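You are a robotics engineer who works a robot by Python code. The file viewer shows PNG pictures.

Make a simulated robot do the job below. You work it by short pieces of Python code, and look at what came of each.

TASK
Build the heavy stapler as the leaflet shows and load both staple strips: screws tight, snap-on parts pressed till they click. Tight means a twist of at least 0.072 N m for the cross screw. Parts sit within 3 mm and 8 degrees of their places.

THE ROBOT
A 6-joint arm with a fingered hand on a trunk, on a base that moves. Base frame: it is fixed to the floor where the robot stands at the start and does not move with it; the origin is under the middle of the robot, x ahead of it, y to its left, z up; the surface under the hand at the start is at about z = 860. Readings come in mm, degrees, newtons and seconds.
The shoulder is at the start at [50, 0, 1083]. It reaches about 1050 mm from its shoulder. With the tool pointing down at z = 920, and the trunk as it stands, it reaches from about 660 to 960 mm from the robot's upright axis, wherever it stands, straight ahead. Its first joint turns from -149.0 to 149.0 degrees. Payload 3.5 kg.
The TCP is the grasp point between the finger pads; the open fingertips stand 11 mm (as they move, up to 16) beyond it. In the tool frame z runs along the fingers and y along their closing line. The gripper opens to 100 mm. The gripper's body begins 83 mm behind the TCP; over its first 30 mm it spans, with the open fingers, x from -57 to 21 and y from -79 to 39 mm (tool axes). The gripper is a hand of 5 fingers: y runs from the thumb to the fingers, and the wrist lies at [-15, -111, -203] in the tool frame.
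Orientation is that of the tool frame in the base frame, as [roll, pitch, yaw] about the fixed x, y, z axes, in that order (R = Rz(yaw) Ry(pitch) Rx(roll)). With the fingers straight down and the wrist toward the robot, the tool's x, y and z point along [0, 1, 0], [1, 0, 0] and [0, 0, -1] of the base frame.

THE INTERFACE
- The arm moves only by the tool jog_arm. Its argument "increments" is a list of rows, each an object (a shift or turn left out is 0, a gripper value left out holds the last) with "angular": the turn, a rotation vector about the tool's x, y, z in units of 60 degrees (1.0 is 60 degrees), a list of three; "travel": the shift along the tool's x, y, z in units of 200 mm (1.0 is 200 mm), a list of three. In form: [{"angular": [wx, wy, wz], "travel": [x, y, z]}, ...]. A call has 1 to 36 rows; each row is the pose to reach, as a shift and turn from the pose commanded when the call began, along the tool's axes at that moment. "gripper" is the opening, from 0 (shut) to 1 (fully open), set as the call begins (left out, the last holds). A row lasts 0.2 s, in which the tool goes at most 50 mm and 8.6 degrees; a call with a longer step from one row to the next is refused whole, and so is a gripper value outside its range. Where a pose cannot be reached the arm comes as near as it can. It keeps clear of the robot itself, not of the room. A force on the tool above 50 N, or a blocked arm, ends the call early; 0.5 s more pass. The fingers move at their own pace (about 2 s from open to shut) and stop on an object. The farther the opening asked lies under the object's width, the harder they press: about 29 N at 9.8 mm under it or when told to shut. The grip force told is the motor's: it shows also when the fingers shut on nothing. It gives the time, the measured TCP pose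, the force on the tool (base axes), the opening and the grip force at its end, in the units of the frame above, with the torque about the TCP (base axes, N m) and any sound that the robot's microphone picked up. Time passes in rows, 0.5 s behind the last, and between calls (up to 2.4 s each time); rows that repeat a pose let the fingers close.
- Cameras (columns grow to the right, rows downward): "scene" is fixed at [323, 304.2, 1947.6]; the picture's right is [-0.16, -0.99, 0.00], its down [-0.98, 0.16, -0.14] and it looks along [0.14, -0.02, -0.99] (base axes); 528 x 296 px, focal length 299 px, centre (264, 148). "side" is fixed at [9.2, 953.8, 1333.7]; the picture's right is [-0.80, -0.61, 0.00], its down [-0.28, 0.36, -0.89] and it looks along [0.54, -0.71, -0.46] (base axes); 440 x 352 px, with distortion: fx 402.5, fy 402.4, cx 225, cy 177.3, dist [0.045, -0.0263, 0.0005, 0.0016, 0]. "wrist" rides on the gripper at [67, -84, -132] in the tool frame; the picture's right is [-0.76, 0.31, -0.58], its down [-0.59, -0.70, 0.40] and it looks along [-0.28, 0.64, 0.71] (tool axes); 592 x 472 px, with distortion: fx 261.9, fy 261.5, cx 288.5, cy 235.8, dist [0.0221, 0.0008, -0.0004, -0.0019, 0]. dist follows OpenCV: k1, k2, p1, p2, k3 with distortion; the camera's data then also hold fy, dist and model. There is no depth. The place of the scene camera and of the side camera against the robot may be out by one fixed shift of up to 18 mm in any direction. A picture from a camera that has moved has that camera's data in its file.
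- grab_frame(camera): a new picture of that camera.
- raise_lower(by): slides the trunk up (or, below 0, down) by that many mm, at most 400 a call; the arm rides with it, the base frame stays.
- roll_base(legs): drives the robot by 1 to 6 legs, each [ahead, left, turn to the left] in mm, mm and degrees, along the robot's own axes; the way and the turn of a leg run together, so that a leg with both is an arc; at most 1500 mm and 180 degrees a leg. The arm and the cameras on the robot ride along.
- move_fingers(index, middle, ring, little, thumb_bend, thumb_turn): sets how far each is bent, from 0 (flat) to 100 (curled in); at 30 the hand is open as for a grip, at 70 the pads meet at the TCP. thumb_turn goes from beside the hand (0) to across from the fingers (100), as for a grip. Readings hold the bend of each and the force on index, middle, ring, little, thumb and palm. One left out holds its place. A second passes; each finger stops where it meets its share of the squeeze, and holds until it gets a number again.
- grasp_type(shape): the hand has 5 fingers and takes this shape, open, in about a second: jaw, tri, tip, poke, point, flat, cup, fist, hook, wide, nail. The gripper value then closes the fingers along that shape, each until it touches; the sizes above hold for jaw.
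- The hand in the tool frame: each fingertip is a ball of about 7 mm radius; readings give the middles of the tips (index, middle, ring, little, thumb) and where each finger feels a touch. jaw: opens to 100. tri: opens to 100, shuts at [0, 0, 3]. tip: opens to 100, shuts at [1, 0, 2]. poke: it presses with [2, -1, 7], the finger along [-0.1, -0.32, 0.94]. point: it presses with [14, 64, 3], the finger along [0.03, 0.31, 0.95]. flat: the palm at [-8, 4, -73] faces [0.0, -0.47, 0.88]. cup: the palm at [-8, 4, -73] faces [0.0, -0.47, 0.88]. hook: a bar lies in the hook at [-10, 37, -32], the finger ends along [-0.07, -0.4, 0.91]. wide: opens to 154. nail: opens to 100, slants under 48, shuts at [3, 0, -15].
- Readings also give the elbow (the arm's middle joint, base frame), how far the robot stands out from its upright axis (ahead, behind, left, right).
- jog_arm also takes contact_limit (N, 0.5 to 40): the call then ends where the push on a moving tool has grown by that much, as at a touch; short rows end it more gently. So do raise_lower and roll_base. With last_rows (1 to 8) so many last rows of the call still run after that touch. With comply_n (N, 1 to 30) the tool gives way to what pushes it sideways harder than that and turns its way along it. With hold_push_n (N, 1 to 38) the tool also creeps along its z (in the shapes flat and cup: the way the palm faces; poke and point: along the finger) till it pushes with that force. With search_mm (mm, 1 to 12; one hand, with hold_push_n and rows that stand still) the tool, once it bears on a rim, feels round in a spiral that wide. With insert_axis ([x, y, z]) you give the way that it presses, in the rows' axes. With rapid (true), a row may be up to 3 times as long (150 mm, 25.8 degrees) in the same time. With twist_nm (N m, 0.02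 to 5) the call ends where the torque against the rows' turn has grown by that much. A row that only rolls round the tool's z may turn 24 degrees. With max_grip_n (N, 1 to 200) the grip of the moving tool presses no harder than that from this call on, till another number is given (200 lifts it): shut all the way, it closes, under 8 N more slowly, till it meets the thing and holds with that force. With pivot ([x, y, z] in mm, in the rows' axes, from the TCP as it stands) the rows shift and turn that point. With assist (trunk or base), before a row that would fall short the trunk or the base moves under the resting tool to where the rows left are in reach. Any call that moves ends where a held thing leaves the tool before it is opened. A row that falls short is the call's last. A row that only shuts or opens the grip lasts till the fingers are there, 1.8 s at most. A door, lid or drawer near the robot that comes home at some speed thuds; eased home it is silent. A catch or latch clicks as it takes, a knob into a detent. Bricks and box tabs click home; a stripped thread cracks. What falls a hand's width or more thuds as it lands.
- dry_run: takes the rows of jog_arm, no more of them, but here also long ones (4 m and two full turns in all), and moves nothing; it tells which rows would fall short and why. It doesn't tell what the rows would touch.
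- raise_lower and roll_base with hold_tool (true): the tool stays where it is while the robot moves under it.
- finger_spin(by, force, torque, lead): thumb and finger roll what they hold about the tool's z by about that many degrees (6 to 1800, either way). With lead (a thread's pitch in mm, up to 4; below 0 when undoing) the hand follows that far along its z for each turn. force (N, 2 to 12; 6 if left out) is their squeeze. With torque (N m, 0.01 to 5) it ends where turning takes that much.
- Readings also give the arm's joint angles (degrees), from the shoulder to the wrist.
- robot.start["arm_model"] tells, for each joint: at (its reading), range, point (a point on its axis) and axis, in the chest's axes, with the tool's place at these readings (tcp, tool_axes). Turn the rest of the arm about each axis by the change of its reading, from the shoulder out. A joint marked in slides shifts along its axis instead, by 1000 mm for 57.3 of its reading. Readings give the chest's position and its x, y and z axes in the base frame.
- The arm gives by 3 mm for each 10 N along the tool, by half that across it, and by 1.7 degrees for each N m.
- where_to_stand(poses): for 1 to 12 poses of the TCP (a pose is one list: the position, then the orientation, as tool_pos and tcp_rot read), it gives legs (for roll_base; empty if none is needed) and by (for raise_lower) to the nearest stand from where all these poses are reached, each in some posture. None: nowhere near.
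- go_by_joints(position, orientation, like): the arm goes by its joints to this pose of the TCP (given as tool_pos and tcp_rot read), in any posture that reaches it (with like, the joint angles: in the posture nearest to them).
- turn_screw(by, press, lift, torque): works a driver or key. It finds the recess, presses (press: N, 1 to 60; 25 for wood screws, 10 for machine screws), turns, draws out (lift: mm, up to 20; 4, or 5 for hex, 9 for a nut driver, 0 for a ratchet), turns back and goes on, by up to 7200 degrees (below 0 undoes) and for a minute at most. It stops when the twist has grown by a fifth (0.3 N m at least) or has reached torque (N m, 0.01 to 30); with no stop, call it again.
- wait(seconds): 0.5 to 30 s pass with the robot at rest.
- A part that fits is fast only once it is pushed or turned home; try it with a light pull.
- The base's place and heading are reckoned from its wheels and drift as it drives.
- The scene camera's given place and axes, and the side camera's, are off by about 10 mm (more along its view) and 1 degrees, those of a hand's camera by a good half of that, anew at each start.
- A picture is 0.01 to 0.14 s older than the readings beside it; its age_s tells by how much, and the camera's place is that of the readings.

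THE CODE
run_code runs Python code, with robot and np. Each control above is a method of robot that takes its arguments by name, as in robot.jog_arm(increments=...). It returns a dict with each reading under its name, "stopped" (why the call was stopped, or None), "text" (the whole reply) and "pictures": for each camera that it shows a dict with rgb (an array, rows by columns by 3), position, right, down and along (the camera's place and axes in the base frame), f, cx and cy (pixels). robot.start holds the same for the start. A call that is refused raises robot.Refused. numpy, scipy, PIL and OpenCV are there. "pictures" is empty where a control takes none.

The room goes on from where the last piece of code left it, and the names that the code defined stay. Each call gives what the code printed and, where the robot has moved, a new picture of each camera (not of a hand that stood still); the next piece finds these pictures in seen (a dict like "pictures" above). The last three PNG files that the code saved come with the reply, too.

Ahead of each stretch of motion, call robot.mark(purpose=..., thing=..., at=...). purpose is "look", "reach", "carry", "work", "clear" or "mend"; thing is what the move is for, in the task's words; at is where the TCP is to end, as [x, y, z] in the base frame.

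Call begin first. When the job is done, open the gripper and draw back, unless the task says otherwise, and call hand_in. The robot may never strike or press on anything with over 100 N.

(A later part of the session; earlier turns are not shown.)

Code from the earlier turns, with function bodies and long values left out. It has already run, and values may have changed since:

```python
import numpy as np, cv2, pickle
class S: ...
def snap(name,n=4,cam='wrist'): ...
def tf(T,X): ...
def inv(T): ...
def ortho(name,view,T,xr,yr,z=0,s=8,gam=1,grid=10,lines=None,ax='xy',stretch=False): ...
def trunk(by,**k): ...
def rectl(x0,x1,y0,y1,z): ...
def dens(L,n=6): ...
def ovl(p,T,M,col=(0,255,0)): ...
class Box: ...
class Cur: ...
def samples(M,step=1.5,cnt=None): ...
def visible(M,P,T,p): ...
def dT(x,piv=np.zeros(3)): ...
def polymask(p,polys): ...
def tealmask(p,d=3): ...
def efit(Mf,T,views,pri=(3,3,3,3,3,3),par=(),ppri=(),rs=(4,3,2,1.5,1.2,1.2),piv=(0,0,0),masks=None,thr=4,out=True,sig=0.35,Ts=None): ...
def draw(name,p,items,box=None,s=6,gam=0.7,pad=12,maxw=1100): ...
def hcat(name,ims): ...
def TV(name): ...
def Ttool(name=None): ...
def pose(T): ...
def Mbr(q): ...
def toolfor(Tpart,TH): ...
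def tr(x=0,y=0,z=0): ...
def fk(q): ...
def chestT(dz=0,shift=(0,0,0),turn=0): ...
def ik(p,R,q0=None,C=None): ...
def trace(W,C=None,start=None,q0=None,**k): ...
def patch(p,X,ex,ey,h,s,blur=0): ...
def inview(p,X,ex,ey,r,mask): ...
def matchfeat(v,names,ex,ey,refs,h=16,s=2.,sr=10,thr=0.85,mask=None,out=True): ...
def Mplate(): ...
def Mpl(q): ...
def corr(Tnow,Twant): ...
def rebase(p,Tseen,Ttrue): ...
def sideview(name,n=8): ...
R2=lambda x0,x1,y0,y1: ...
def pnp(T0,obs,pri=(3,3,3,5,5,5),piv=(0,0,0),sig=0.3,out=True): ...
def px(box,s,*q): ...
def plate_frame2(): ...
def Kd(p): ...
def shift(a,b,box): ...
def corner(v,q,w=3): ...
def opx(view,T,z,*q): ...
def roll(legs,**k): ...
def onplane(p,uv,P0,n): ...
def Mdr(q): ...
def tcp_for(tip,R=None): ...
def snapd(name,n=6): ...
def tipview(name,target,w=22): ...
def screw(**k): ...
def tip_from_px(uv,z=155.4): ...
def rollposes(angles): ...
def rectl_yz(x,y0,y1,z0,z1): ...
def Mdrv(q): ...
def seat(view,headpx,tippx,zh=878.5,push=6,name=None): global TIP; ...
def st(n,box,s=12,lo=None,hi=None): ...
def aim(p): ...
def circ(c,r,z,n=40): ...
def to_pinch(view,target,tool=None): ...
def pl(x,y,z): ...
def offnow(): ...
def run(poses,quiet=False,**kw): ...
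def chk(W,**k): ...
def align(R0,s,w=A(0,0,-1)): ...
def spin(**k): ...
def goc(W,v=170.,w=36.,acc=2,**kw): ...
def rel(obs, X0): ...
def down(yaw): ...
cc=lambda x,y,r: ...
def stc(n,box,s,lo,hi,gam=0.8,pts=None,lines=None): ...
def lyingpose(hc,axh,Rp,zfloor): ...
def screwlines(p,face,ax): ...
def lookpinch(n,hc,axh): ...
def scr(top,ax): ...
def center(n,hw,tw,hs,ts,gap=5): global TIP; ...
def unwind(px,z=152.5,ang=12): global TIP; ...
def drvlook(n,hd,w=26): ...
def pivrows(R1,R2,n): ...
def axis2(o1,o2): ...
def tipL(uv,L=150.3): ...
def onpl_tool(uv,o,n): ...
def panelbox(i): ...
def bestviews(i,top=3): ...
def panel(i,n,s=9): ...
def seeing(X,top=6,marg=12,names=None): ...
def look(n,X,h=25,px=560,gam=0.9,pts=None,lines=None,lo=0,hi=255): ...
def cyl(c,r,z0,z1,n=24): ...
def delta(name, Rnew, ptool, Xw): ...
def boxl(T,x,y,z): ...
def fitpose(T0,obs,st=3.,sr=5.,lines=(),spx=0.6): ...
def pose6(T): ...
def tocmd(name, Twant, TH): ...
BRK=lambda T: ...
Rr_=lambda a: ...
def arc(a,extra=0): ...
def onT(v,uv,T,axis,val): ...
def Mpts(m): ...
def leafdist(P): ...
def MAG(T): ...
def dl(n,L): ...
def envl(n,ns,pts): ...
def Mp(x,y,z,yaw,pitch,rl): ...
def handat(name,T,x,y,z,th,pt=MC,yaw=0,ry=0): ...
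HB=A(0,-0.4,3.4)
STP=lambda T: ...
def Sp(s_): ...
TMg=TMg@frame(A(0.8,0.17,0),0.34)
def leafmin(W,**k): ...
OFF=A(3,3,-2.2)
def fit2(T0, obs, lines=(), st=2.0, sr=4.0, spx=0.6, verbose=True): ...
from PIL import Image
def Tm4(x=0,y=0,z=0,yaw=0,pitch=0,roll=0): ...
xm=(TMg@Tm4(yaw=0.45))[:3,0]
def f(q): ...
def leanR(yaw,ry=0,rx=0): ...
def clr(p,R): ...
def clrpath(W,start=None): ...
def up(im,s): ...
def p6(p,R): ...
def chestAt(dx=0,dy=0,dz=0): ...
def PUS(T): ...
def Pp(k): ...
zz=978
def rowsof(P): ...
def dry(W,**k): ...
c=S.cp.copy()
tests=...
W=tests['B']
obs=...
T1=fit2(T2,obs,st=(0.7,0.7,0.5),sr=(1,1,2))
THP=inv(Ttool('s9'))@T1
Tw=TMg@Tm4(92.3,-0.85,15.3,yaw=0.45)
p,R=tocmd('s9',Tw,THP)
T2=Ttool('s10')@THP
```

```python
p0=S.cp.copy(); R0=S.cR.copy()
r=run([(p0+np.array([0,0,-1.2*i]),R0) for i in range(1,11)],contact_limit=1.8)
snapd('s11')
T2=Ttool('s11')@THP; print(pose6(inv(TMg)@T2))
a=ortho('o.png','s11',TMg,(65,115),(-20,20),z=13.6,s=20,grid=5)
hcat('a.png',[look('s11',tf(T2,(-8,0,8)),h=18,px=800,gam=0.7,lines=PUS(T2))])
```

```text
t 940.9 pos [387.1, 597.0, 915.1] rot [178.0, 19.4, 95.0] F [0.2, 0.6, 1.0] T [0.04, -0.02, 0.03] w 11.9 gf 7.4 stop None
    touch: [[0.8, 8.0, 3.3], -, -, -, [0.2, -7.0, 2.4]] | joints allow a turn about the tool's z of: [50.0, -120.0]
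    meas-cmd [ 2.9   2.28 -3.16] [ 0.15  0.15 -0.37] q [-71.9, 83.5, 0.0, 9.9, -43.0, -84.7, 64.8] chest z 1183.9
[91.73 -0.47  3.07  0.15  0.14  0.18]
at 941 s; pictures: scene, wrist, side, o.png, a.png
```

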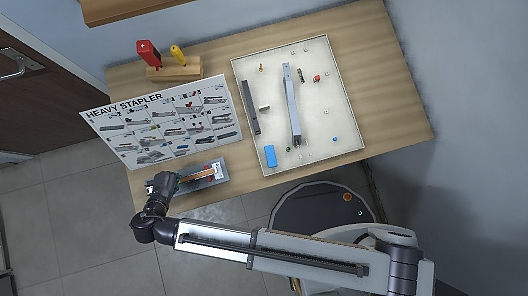

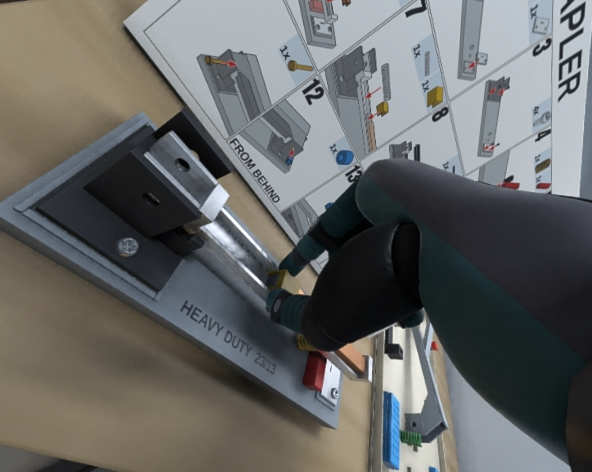

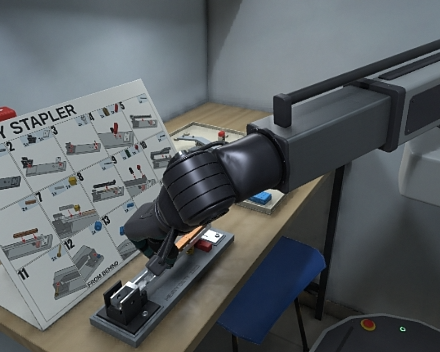

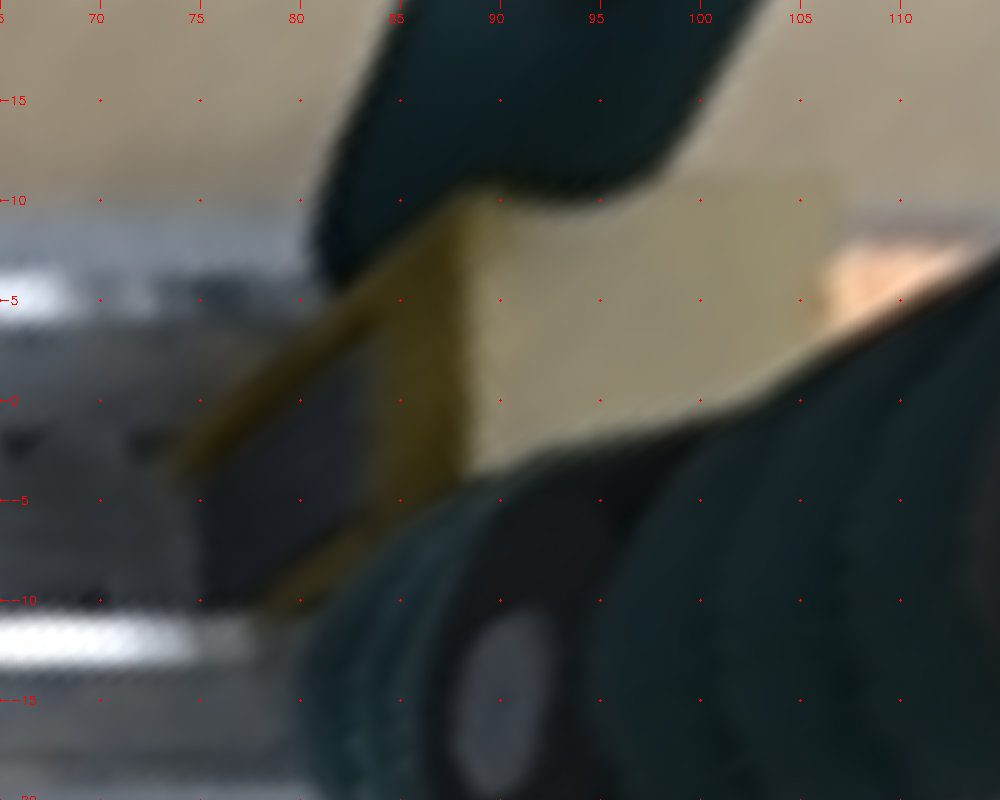

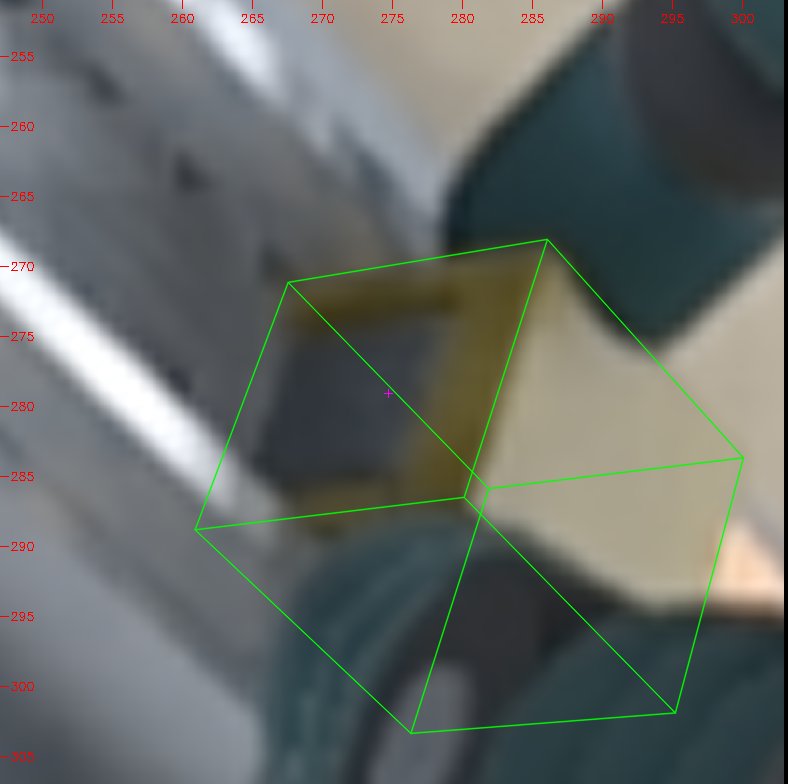

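```python
p0=S.cp.copy(); R0=S.cR.copy()
r=run([(p0+np.array([0,0,2.0])+xm*d,R0) for d in (0.2,1.3)],contact_limit=2.0)
snapd('s12')
T2=Ttool('s12')@THP; print(pose6(inv(TMg)@T2))
a=ortho('o.png','s12',TMg,(65,115),(-20,20),z=13.6,s=20,grid=5,gam=0.6)
a=ortho('o2.png','s12',TMg,(-25,60),(-30,30),z=19.9,s=9)
a=ortho('o3.png','s9',TMg,(-25,60),(-30,30),z=19.9,s=9)
```

```text
t 941.9 pos [387.7, 596.0, 917.4] rot [178.0, 19.4, 95.0] F [0.3, 0.3, -0.1] T [0.04, 0.03, -0.01] w 12.0 gf 7.4 stop None
    touch: [[0.4, 6.6, 3.2], -, -, -, [0.9, -7.1, 3.3]] | joints allow a turn about the tool's z of: [50.0, -120.0]
    meas-cmd [ 3.31  2.57 -2.85] [ 0.15  0.15 -0.37] q [-71.9, 83.6, 0.0, 9.9, -42.9, -84.8, 64.7] chest z 1183.9
[92.8  -0.04  5.33  0.17  0.09  0.22]
at 942 s; pictures: scene, wrist, side, o.png, o2.png, o3.png
```

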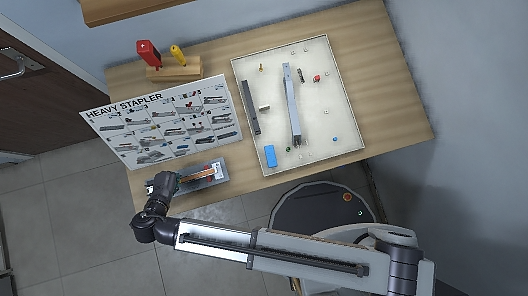

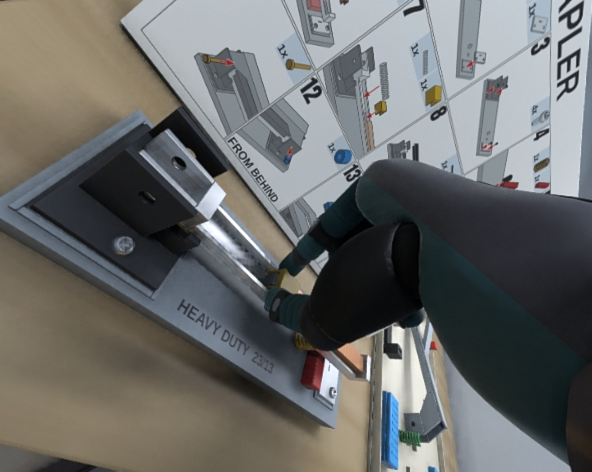

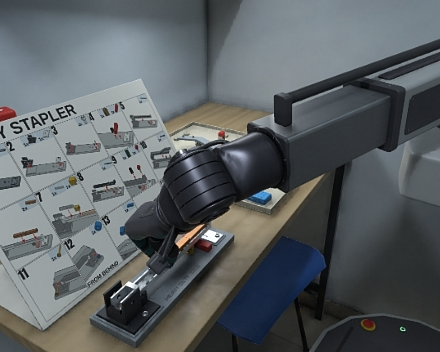

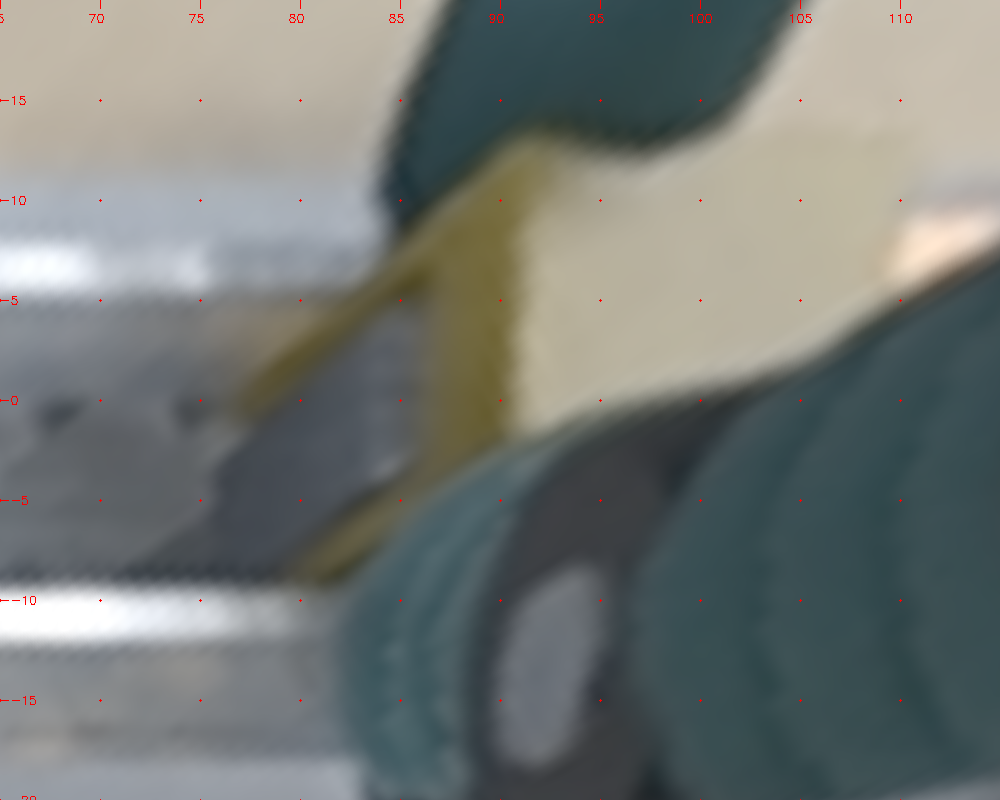

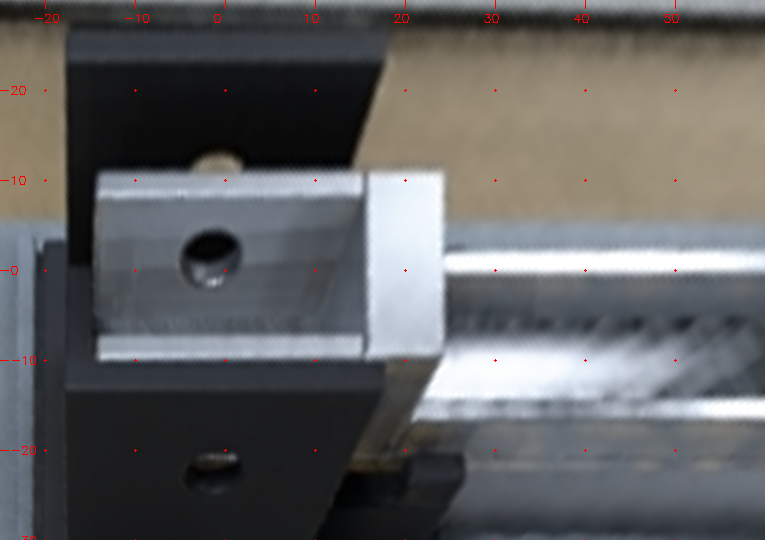

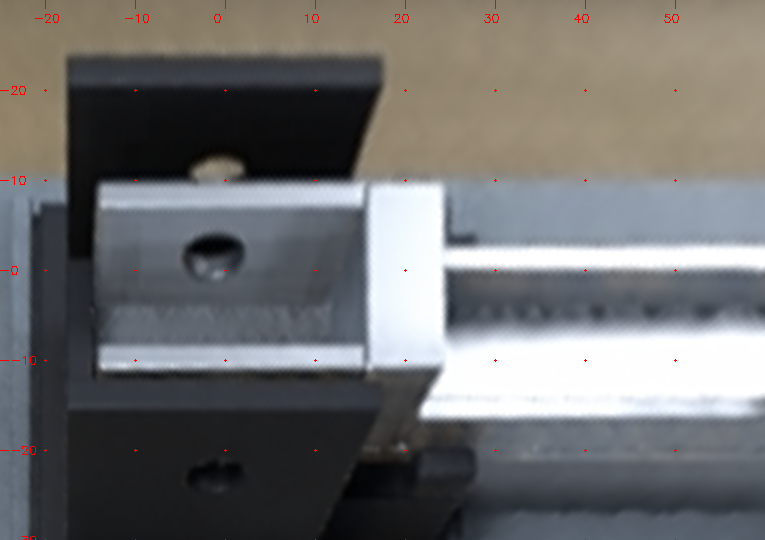

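```python
X=np.array([718,100,870.])
print(seeing(X,top=12))
ims=[look(n,X,h=42,px=600) for n in ['r9','r10','r12']]
hcat('a.png',ims)
```

```text
[(122, 'r10', [-0.27, -0.33, -0.9]), (122, 'r11', [-0.27, -0.33, -0.9]), (136, 'j2', [0.57, 0.19, -0.8]), (147, 'g5', [-0.0, -0.35, -0.94]), (154, 'r9', [-0.23, -0.29, -0.93]), (167, 'j1', [0.54, 0.26, -0.8]), (171, 'j3', [0.45, 0.15, -0.88]), (179, 'r12', [-0.15, -0.26, -0.95]), (189, 't1', [0.31, 0.37, -0.88]), (218, 'e10', [0.02, -0.21, -0.98]), (219, 'e7', [0.02, -0.21, -0.98]), (219, 'e9', [0.01, -0.21, -0.98])]
at 942 s; pictures: a.png
```

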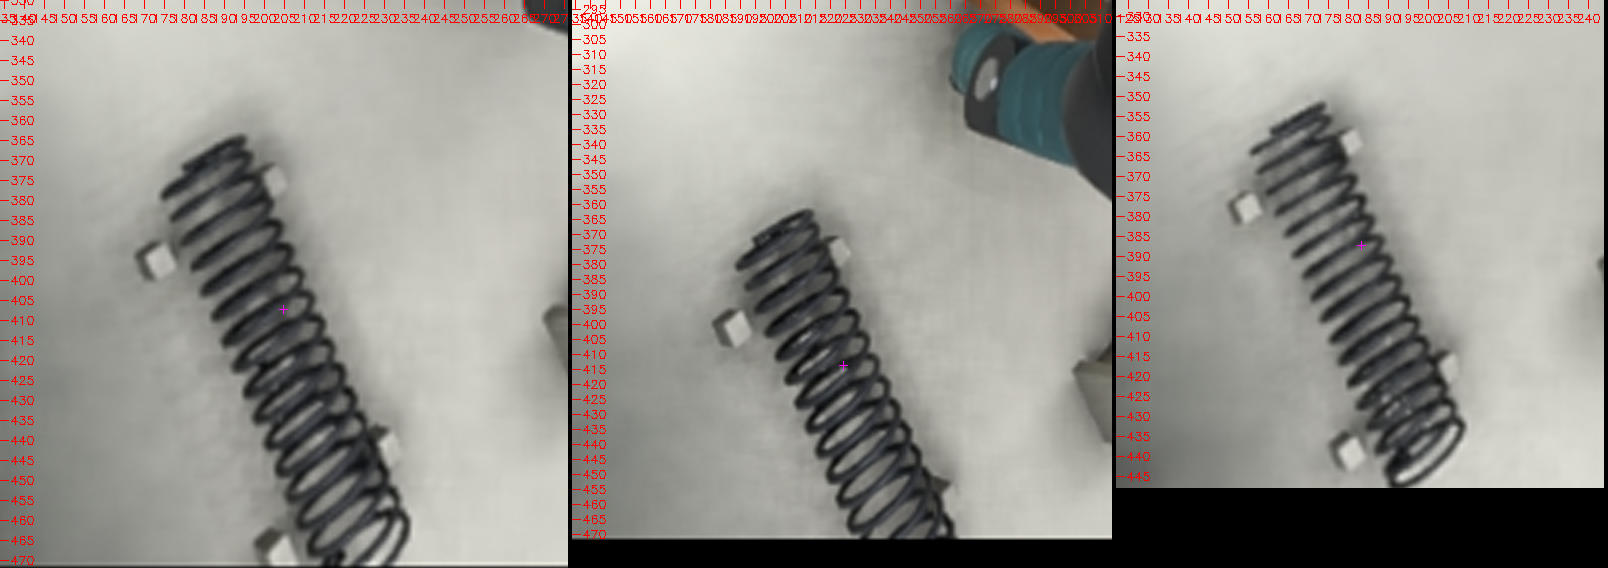

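```python
TS0=Tm4(718,100,865.4,yaw=6.7)
ortho('o.png','r12',TS0,(-45,45),(-25,25),z=6.7,s=11,grid=5)
ortho('o2.png','e7',TS0,(-45,45),(-25,25),z=6.7,s=11,grid=5)
ortho('o3.png','g5',TS0,(-60,60),(-70,70),z=6.7,s=6,grid=10)
```

```text
at 942 s; pictures: o.png, o2.png, o3.png
```

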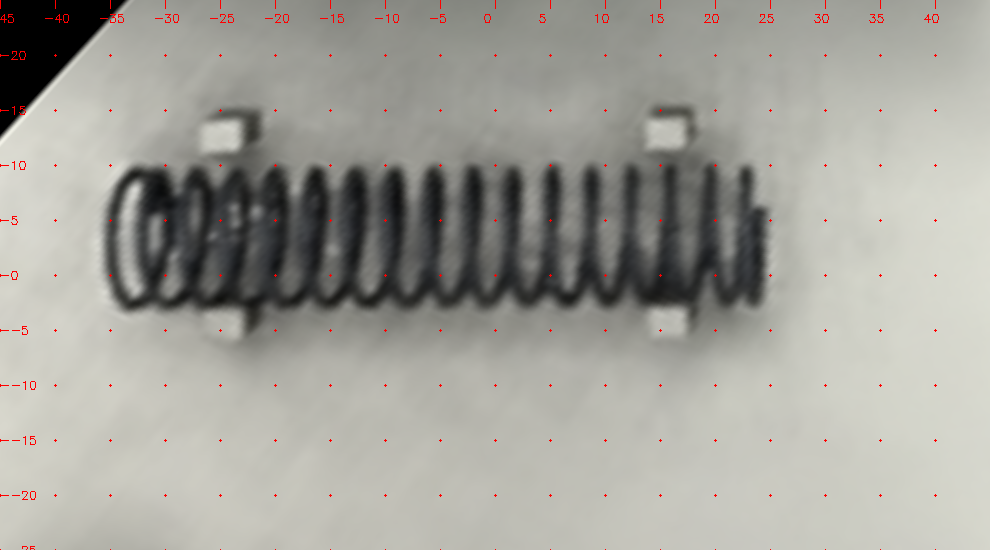

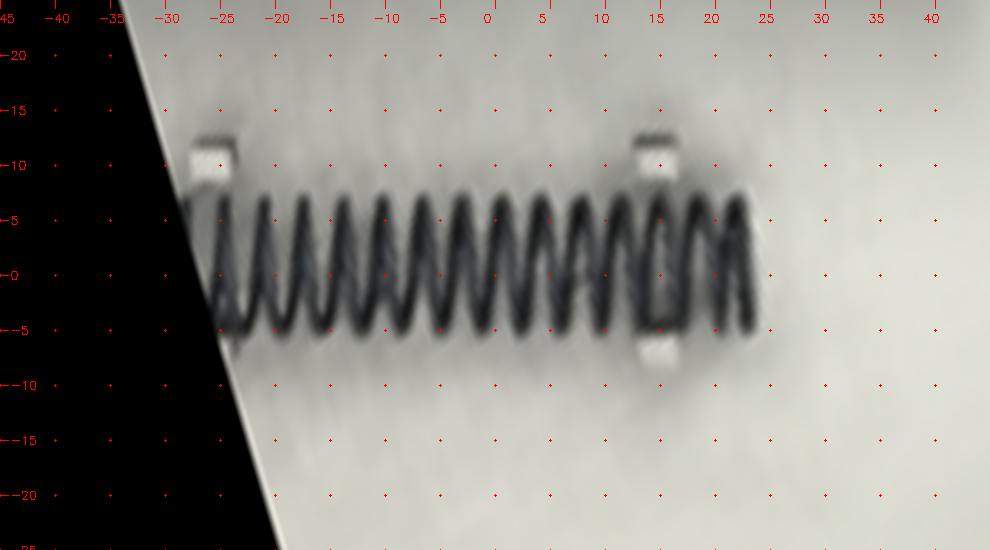

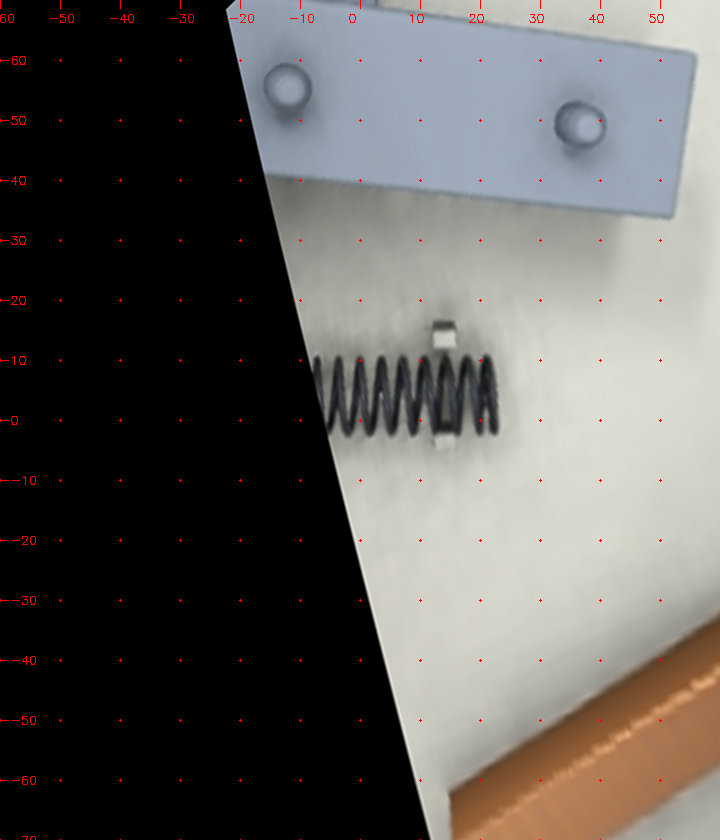

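```python
p0=S.cp.copy(); R0=S.cR.copy()
robot.mark(purpose='clear',thing='yellow pusher',at=[float(x) for x in p0+np.array([0,0,40])+OFF])
r=run([(p0,R0)],gripper=0.22)
if r['stopped'] is None:
    r=goc([(p0+np.array([0,0,40]),R0)],v=90)
snapd('s13')
a=ortho('o.png','s13',TMg,(10,150),(-25,25),z=18.2,s=8)
```

```text
t 943.2 pos [387.7, 596.0, 917.3] rot [178.0, 19.4, 95.0] F [-0.8, -0.4, 0.3] T [0.01, 0.01, 0.02] w 27.1 gf 0.1 stop None
    mean force: [0.03, 0.34, 0.21] | joints allow a turn about the tool's z of: [50.0, -120.0]
    meas-cmd [ 3.31  2.57 -2.95] [ 0.15  0.15 -0.37] q [-71.9, 83.6, 0.0, 9.9, -42.9, -84.8, 64.7] chest z 1183.9
t 944.6 pos [386.8, 597.2, 956.8] rot [178.1, 19.4, 95.0] F [-0.1, -0.3, 0.7] T [0.01, 0.0, 0.01] w 28.0 gf 0.1 stop None
    joints allow a turn about the tool's z of: [50.0, -110.0]
    meas-cmd [ 2.41  3.77 -3.45] [ 0.14  0.24 -0.41] q [-71.8, 87.1, 0.0, 9.7, -42.7, -87.3, 62.3] chest z 1183.9
at 945 s; pictures: scene, wrist, side, o.png
```

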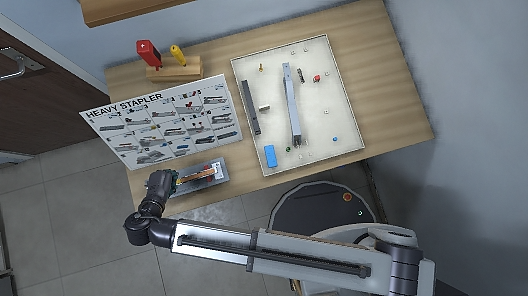

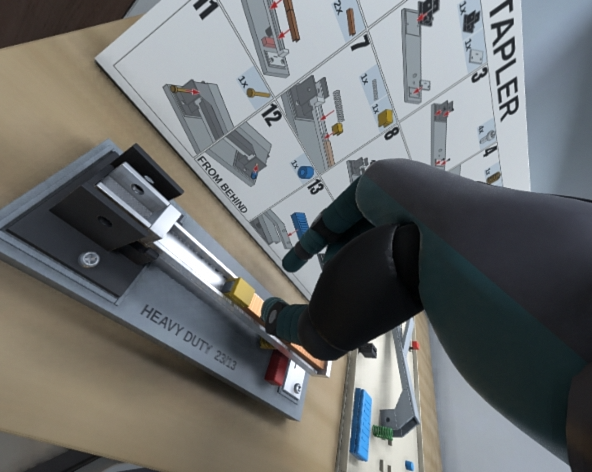

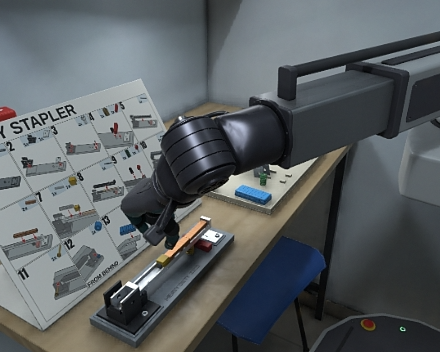

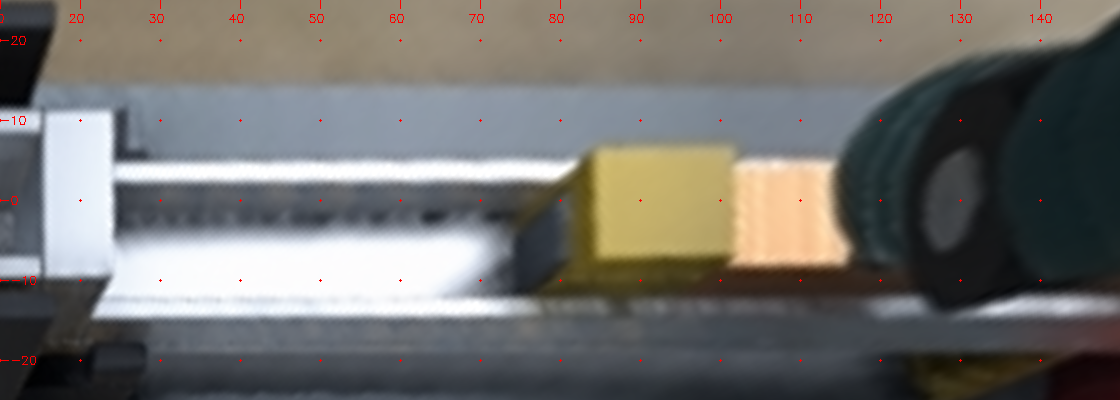

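```python
W=[(np.array([407,548,972]),leanR(35,-8)),(np.array([448,440,975]),leanR(78,6)),(np.array([485,320,975]),leanR(95,2)),(np.array([560,220,972]),leanR(94,-4)),(np.array([700,105,940]),leanR(96.7,0))]
t=dry(W); print(t,clrpath(W))
if t.startswith('every'):
    robot.mark(purpose='reach',thing='long spring',at=[713,102,876])
    r=goc(W,v=200,w=45)
    if r['stopped'] is None:
        r=robot.grasp_type(shape='tri'); S.last=r
        snapd('s14')
        ortho('o.png','s14',TS0,(-60,50),(-60,60),z=6.3,s=8,grid=10)
```

```text
every row is in reach
fingertips at the last pose, as now bent (base frame): [[699.0, 124.0, 932.0], [711.0, 95.0, 968.0], [726.0, 92.0, 976.0], [736.0, 95.0, 984.0], [703.0, 87.0, 932.0]] {'dmin': np.int64(490), 'dmax': np.int64(664), 'wrist': np.int64(195), 'cam': np.int64(215), 'hand': np.int64(45), 'icam': 13, 'n': 26}
Traceback (most recent call last):
  File "code390", line 5, in <module>
    r=goc(W,v=200,w=45)
  File "code136", line 3, in goc
    return go(W,v=v,w=w,acc=acc,**kw)
  File "code4", line 74, in go
    return run(plan(wps,v=v,w=w,acc=acc),**kw)
  File "code111", line 4, in run
    r=robot.jog_arm(increments=rows_of(ch),**kw); S.last=r; kw.pop('gripper',None)
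Refused: row 3 steps farther than a row can; nothing moved
at 945 s; pictures: scene, wrist, side
```

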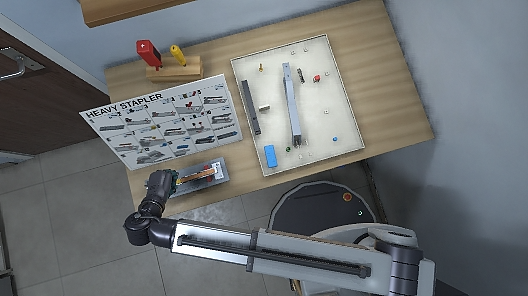

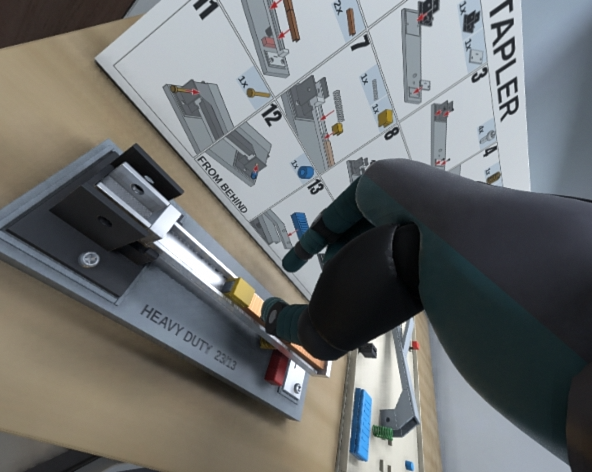

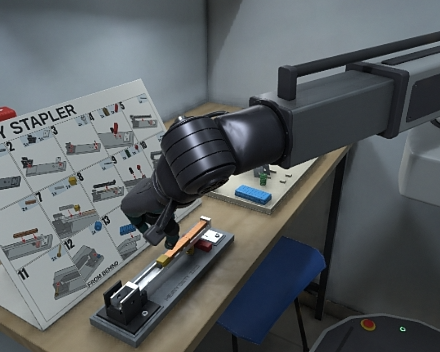

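```python
r=goc(W,v=200,w=40)
if r['stopped'] is None:
    r=robot.grasp_type(shape='tri'); S.last=r
    snapd('s14')
    ortho('o.png','s14',TS0,(-60,50),(-60,60),z=6.3,s=8,grid=10)
```

```text
t 950.3 pos [699.6, 104.3, 935.3] rot [-179.9, -0.3, -173.7] F [1.0, 0.0, 0.0] T [0.01, -0.04, 0.01] w 28.0 gf 0.0 stop None
    joints allow a turn about the tool's z of: [220.0, -40.0]
    meas-cmd [-0.4 -0.7 -4.7] [-0.13  0.29 -0.4 ] q [2.1, 86.2, 0.0, 10.6, 36.5, -92.1, -98.7] chest z 1183.4
at 951 s; pictures: scene, wrist, side, o.png
```

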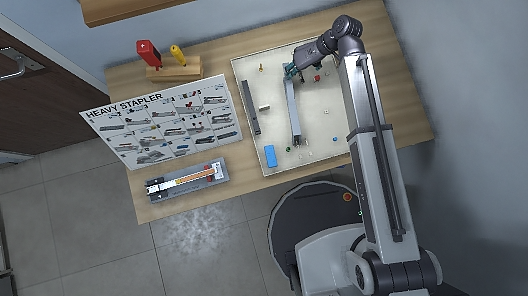

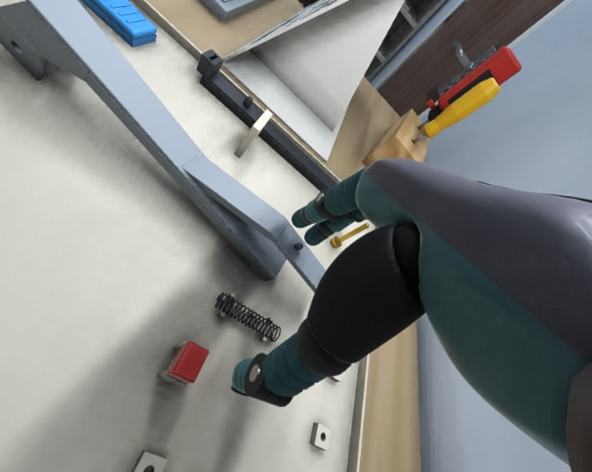

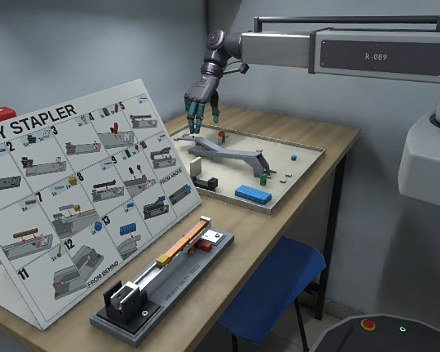

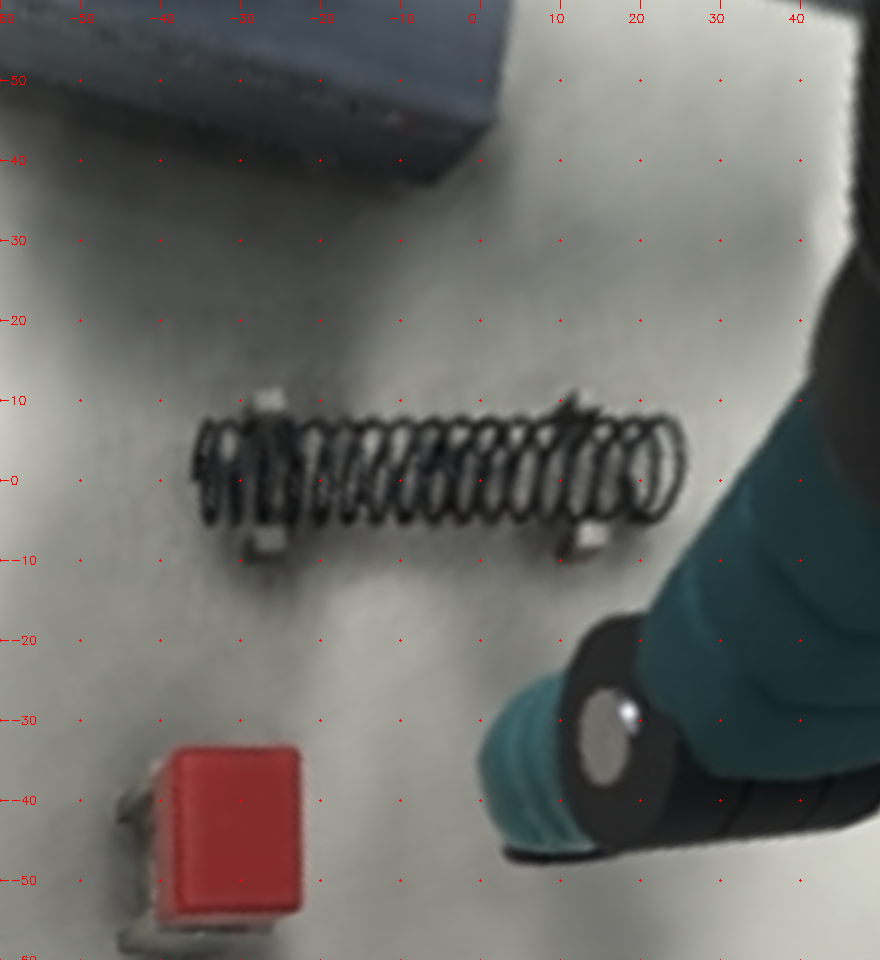

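```python
TSp=TS0@Tm4(-5.7,1.2,6.3,yaw=0.4)
Rg=down(97.1)
p=delta('s14',Rg,HB,tf(TSp,(0,0,16))); print(p)
W=[(p+np.array([0,0,25]),Rg),(p,Rg)]
r=goc(W,v=45,w=20,gripper=0.22)
snapd('s15'); print(r['fingertips'])
ortho('o.png','s15',TSp,(-45,45),(-25,25),z=0,s=11,grid=5)
print(pose6(inv(TSp)@Ttool('s15')))
```

```text
[711.31 101.35 895.24]
t 953.1 pos [711.4, 106.6, 916.5] rot [175.9, -1.2, -173.0] F [-0.4, 0.1, 0.6] T [0.0, -0.05, -0.03] w 47.7 gf 0.0 stop stopped in row 8: the force on the tool passed its limit at 53 N (the readings are from after the stop); the commanded pose is now the measured one
    joints allow a turn about the tool's z of: [220.0, -40.0] | stops so far: 1, the hardest at 53 N | stopped in row 8: the force on the tool passed its limit at 53 N (the readings are from after the stop); the commanded pose is now the measured one
    meas-cmd [ 3.   3.  -2.2] [0. 0. 0.] q [3.2, 84.0, 0.0, 11.7, 40.3, -92.9, -100.7] chest z 1183.1
[[8.0, 29.2, 4.0], [-9.2, 32.4, 4.4], [-22.9, -17.4, -40.8], [-34.0, -15.2, -48.7], [0.5, -33.0, 2.8]]
[  1.15   5.75  45.11 175.9   -1.11 179.94]
at 953 s; hardest force stop 53 N; pictures: scene, wrist, side, o.png
```

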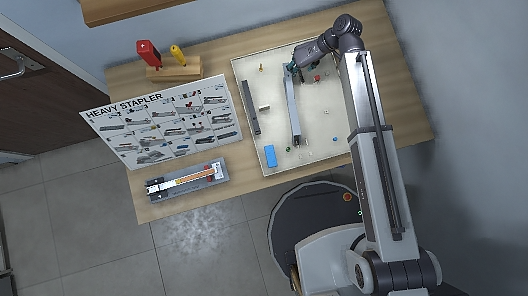

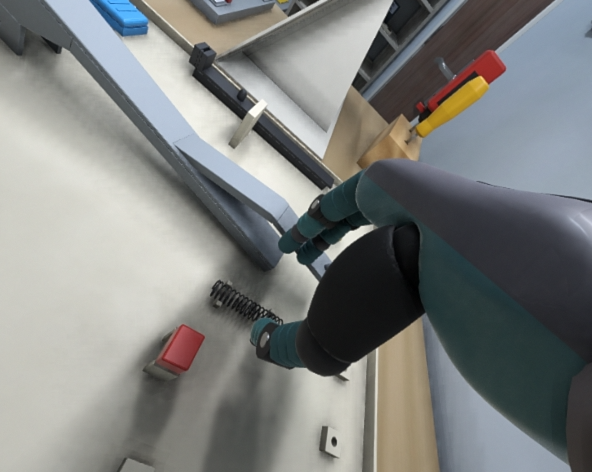

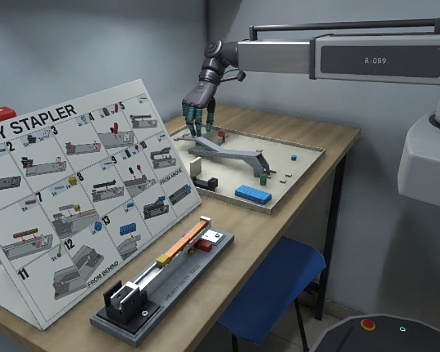

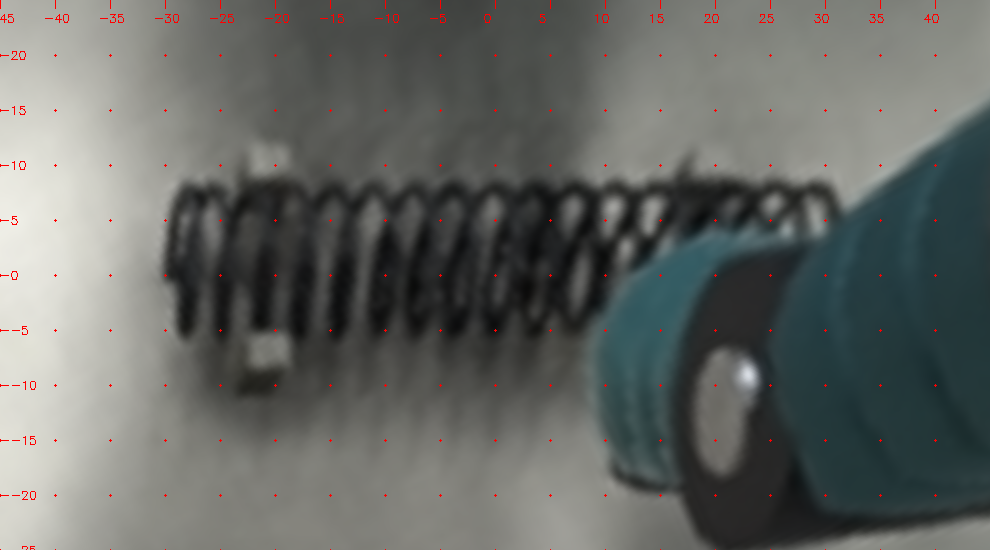

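```python
TL0=Tm4(600,155,865.4,yaw=0)
ortho('o.png','s14',TL0,(-170,180),(-60,60),z=34,s=4,grid=20)
ortho('o2.png','s15',TL0,(-170,180),(-60,60),z=34,s=4,grid=20)
snap('sc15',4,'scene')
a=S.views['sc15']['rgb'][25:185,225:375]; b=robot.start['pictures']['scene']['rgb'][25:185,225:375]
Image.fromarray(np.hstack([up(b,5),up(a,5)])).save('a.png')
```

```text
at 953 s; pictures: o.png, o2.png, a.png
```

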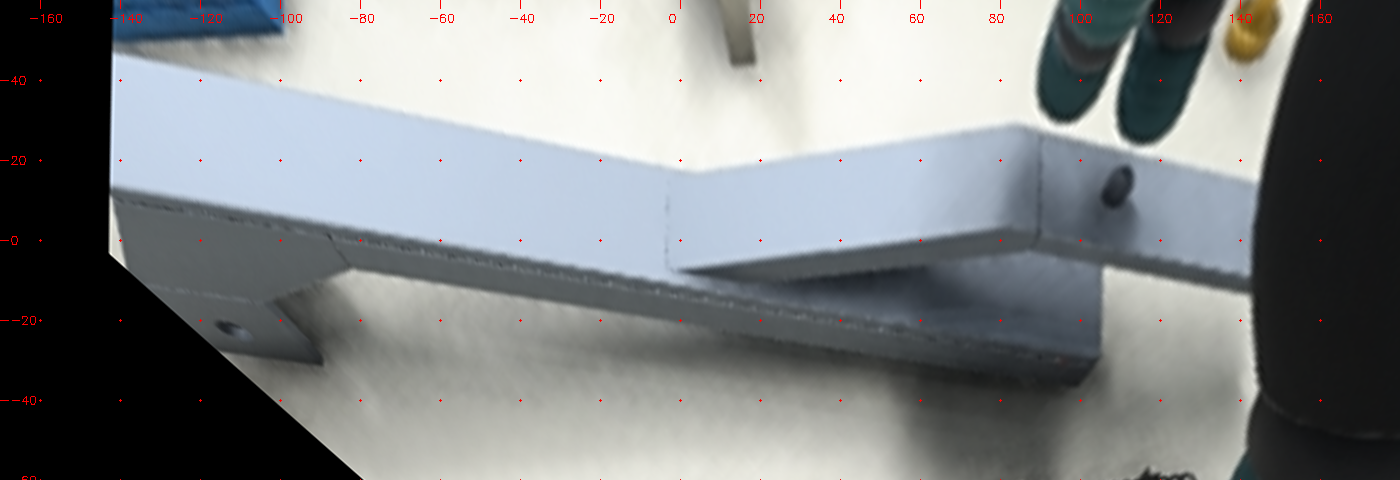

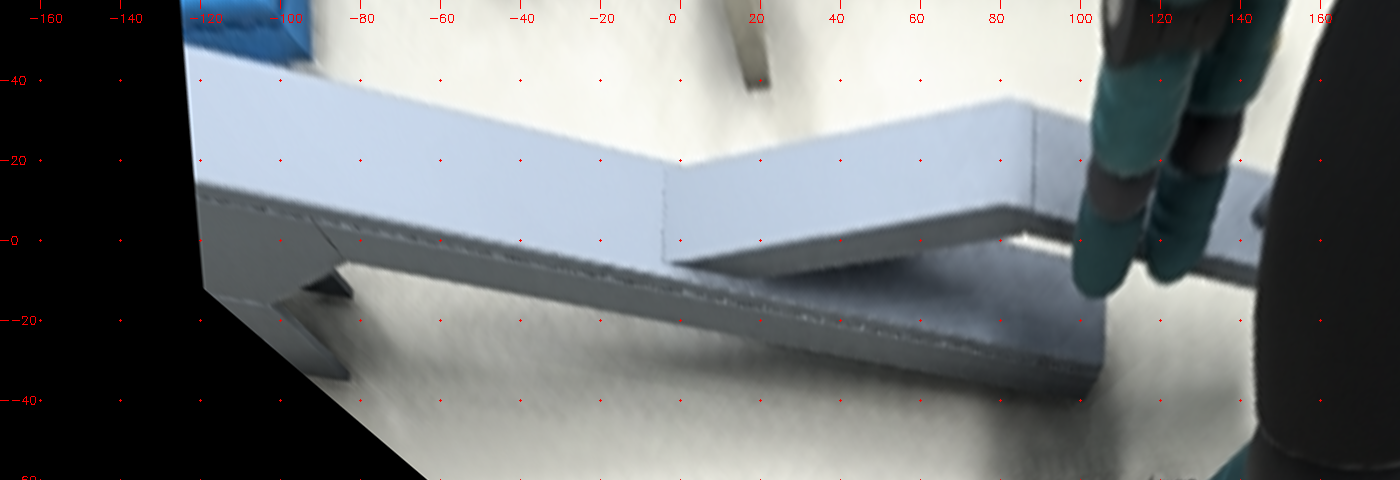

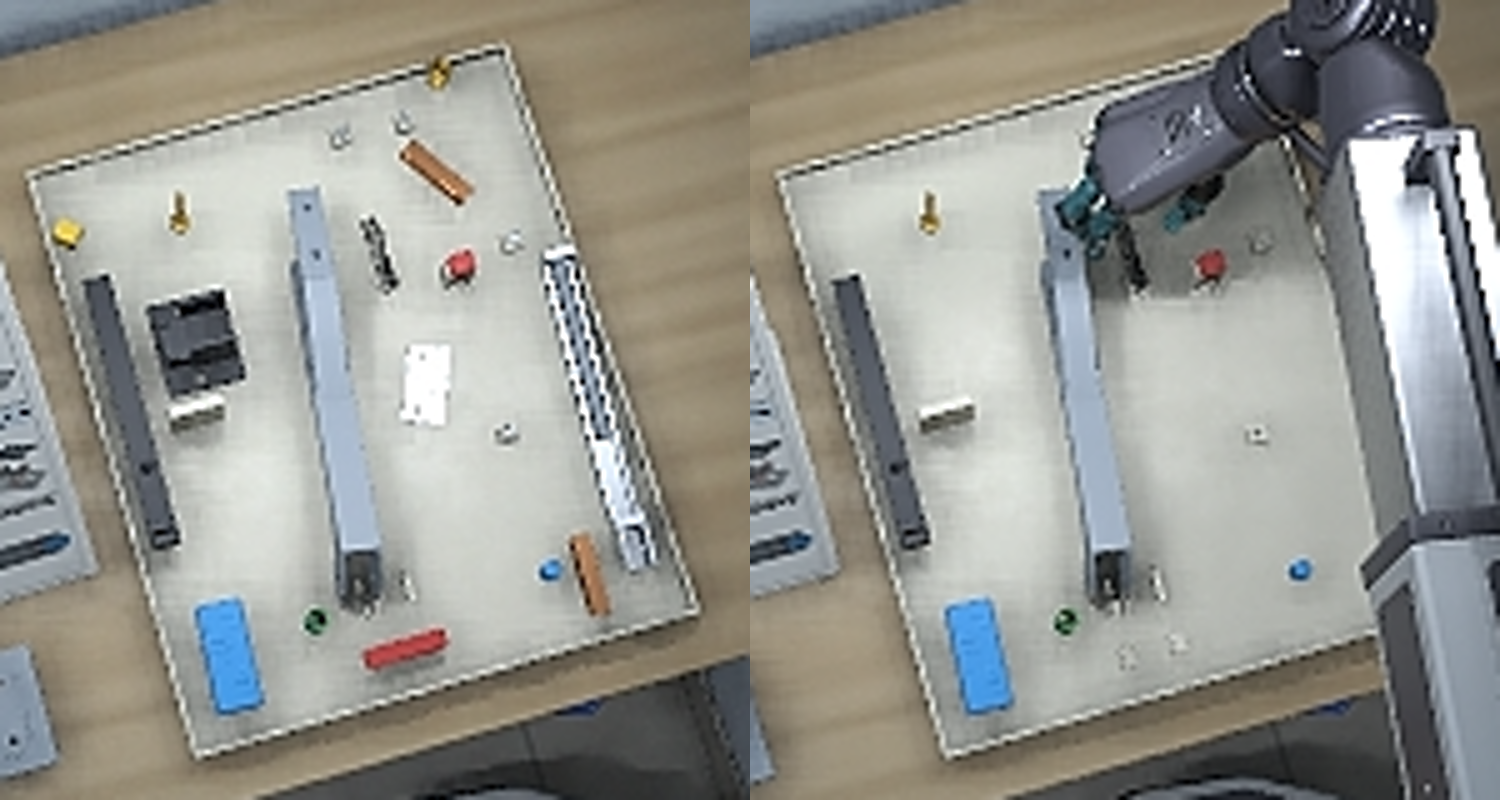

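```python
X=tf(Ttool('s0'),(5,30,-30))
a=look('s0',X,h=60,px=750)
X2=np.array([700,150,905.])
hcat('a.png',[a,look('s14',X2,h=60,px=750)])
hcat('b.png',[look('g5',X2,h=60,px=750),look('s15',X2,h=60,px=750)])
```

```text
at 953 s; pictures: a.png, b.png
```

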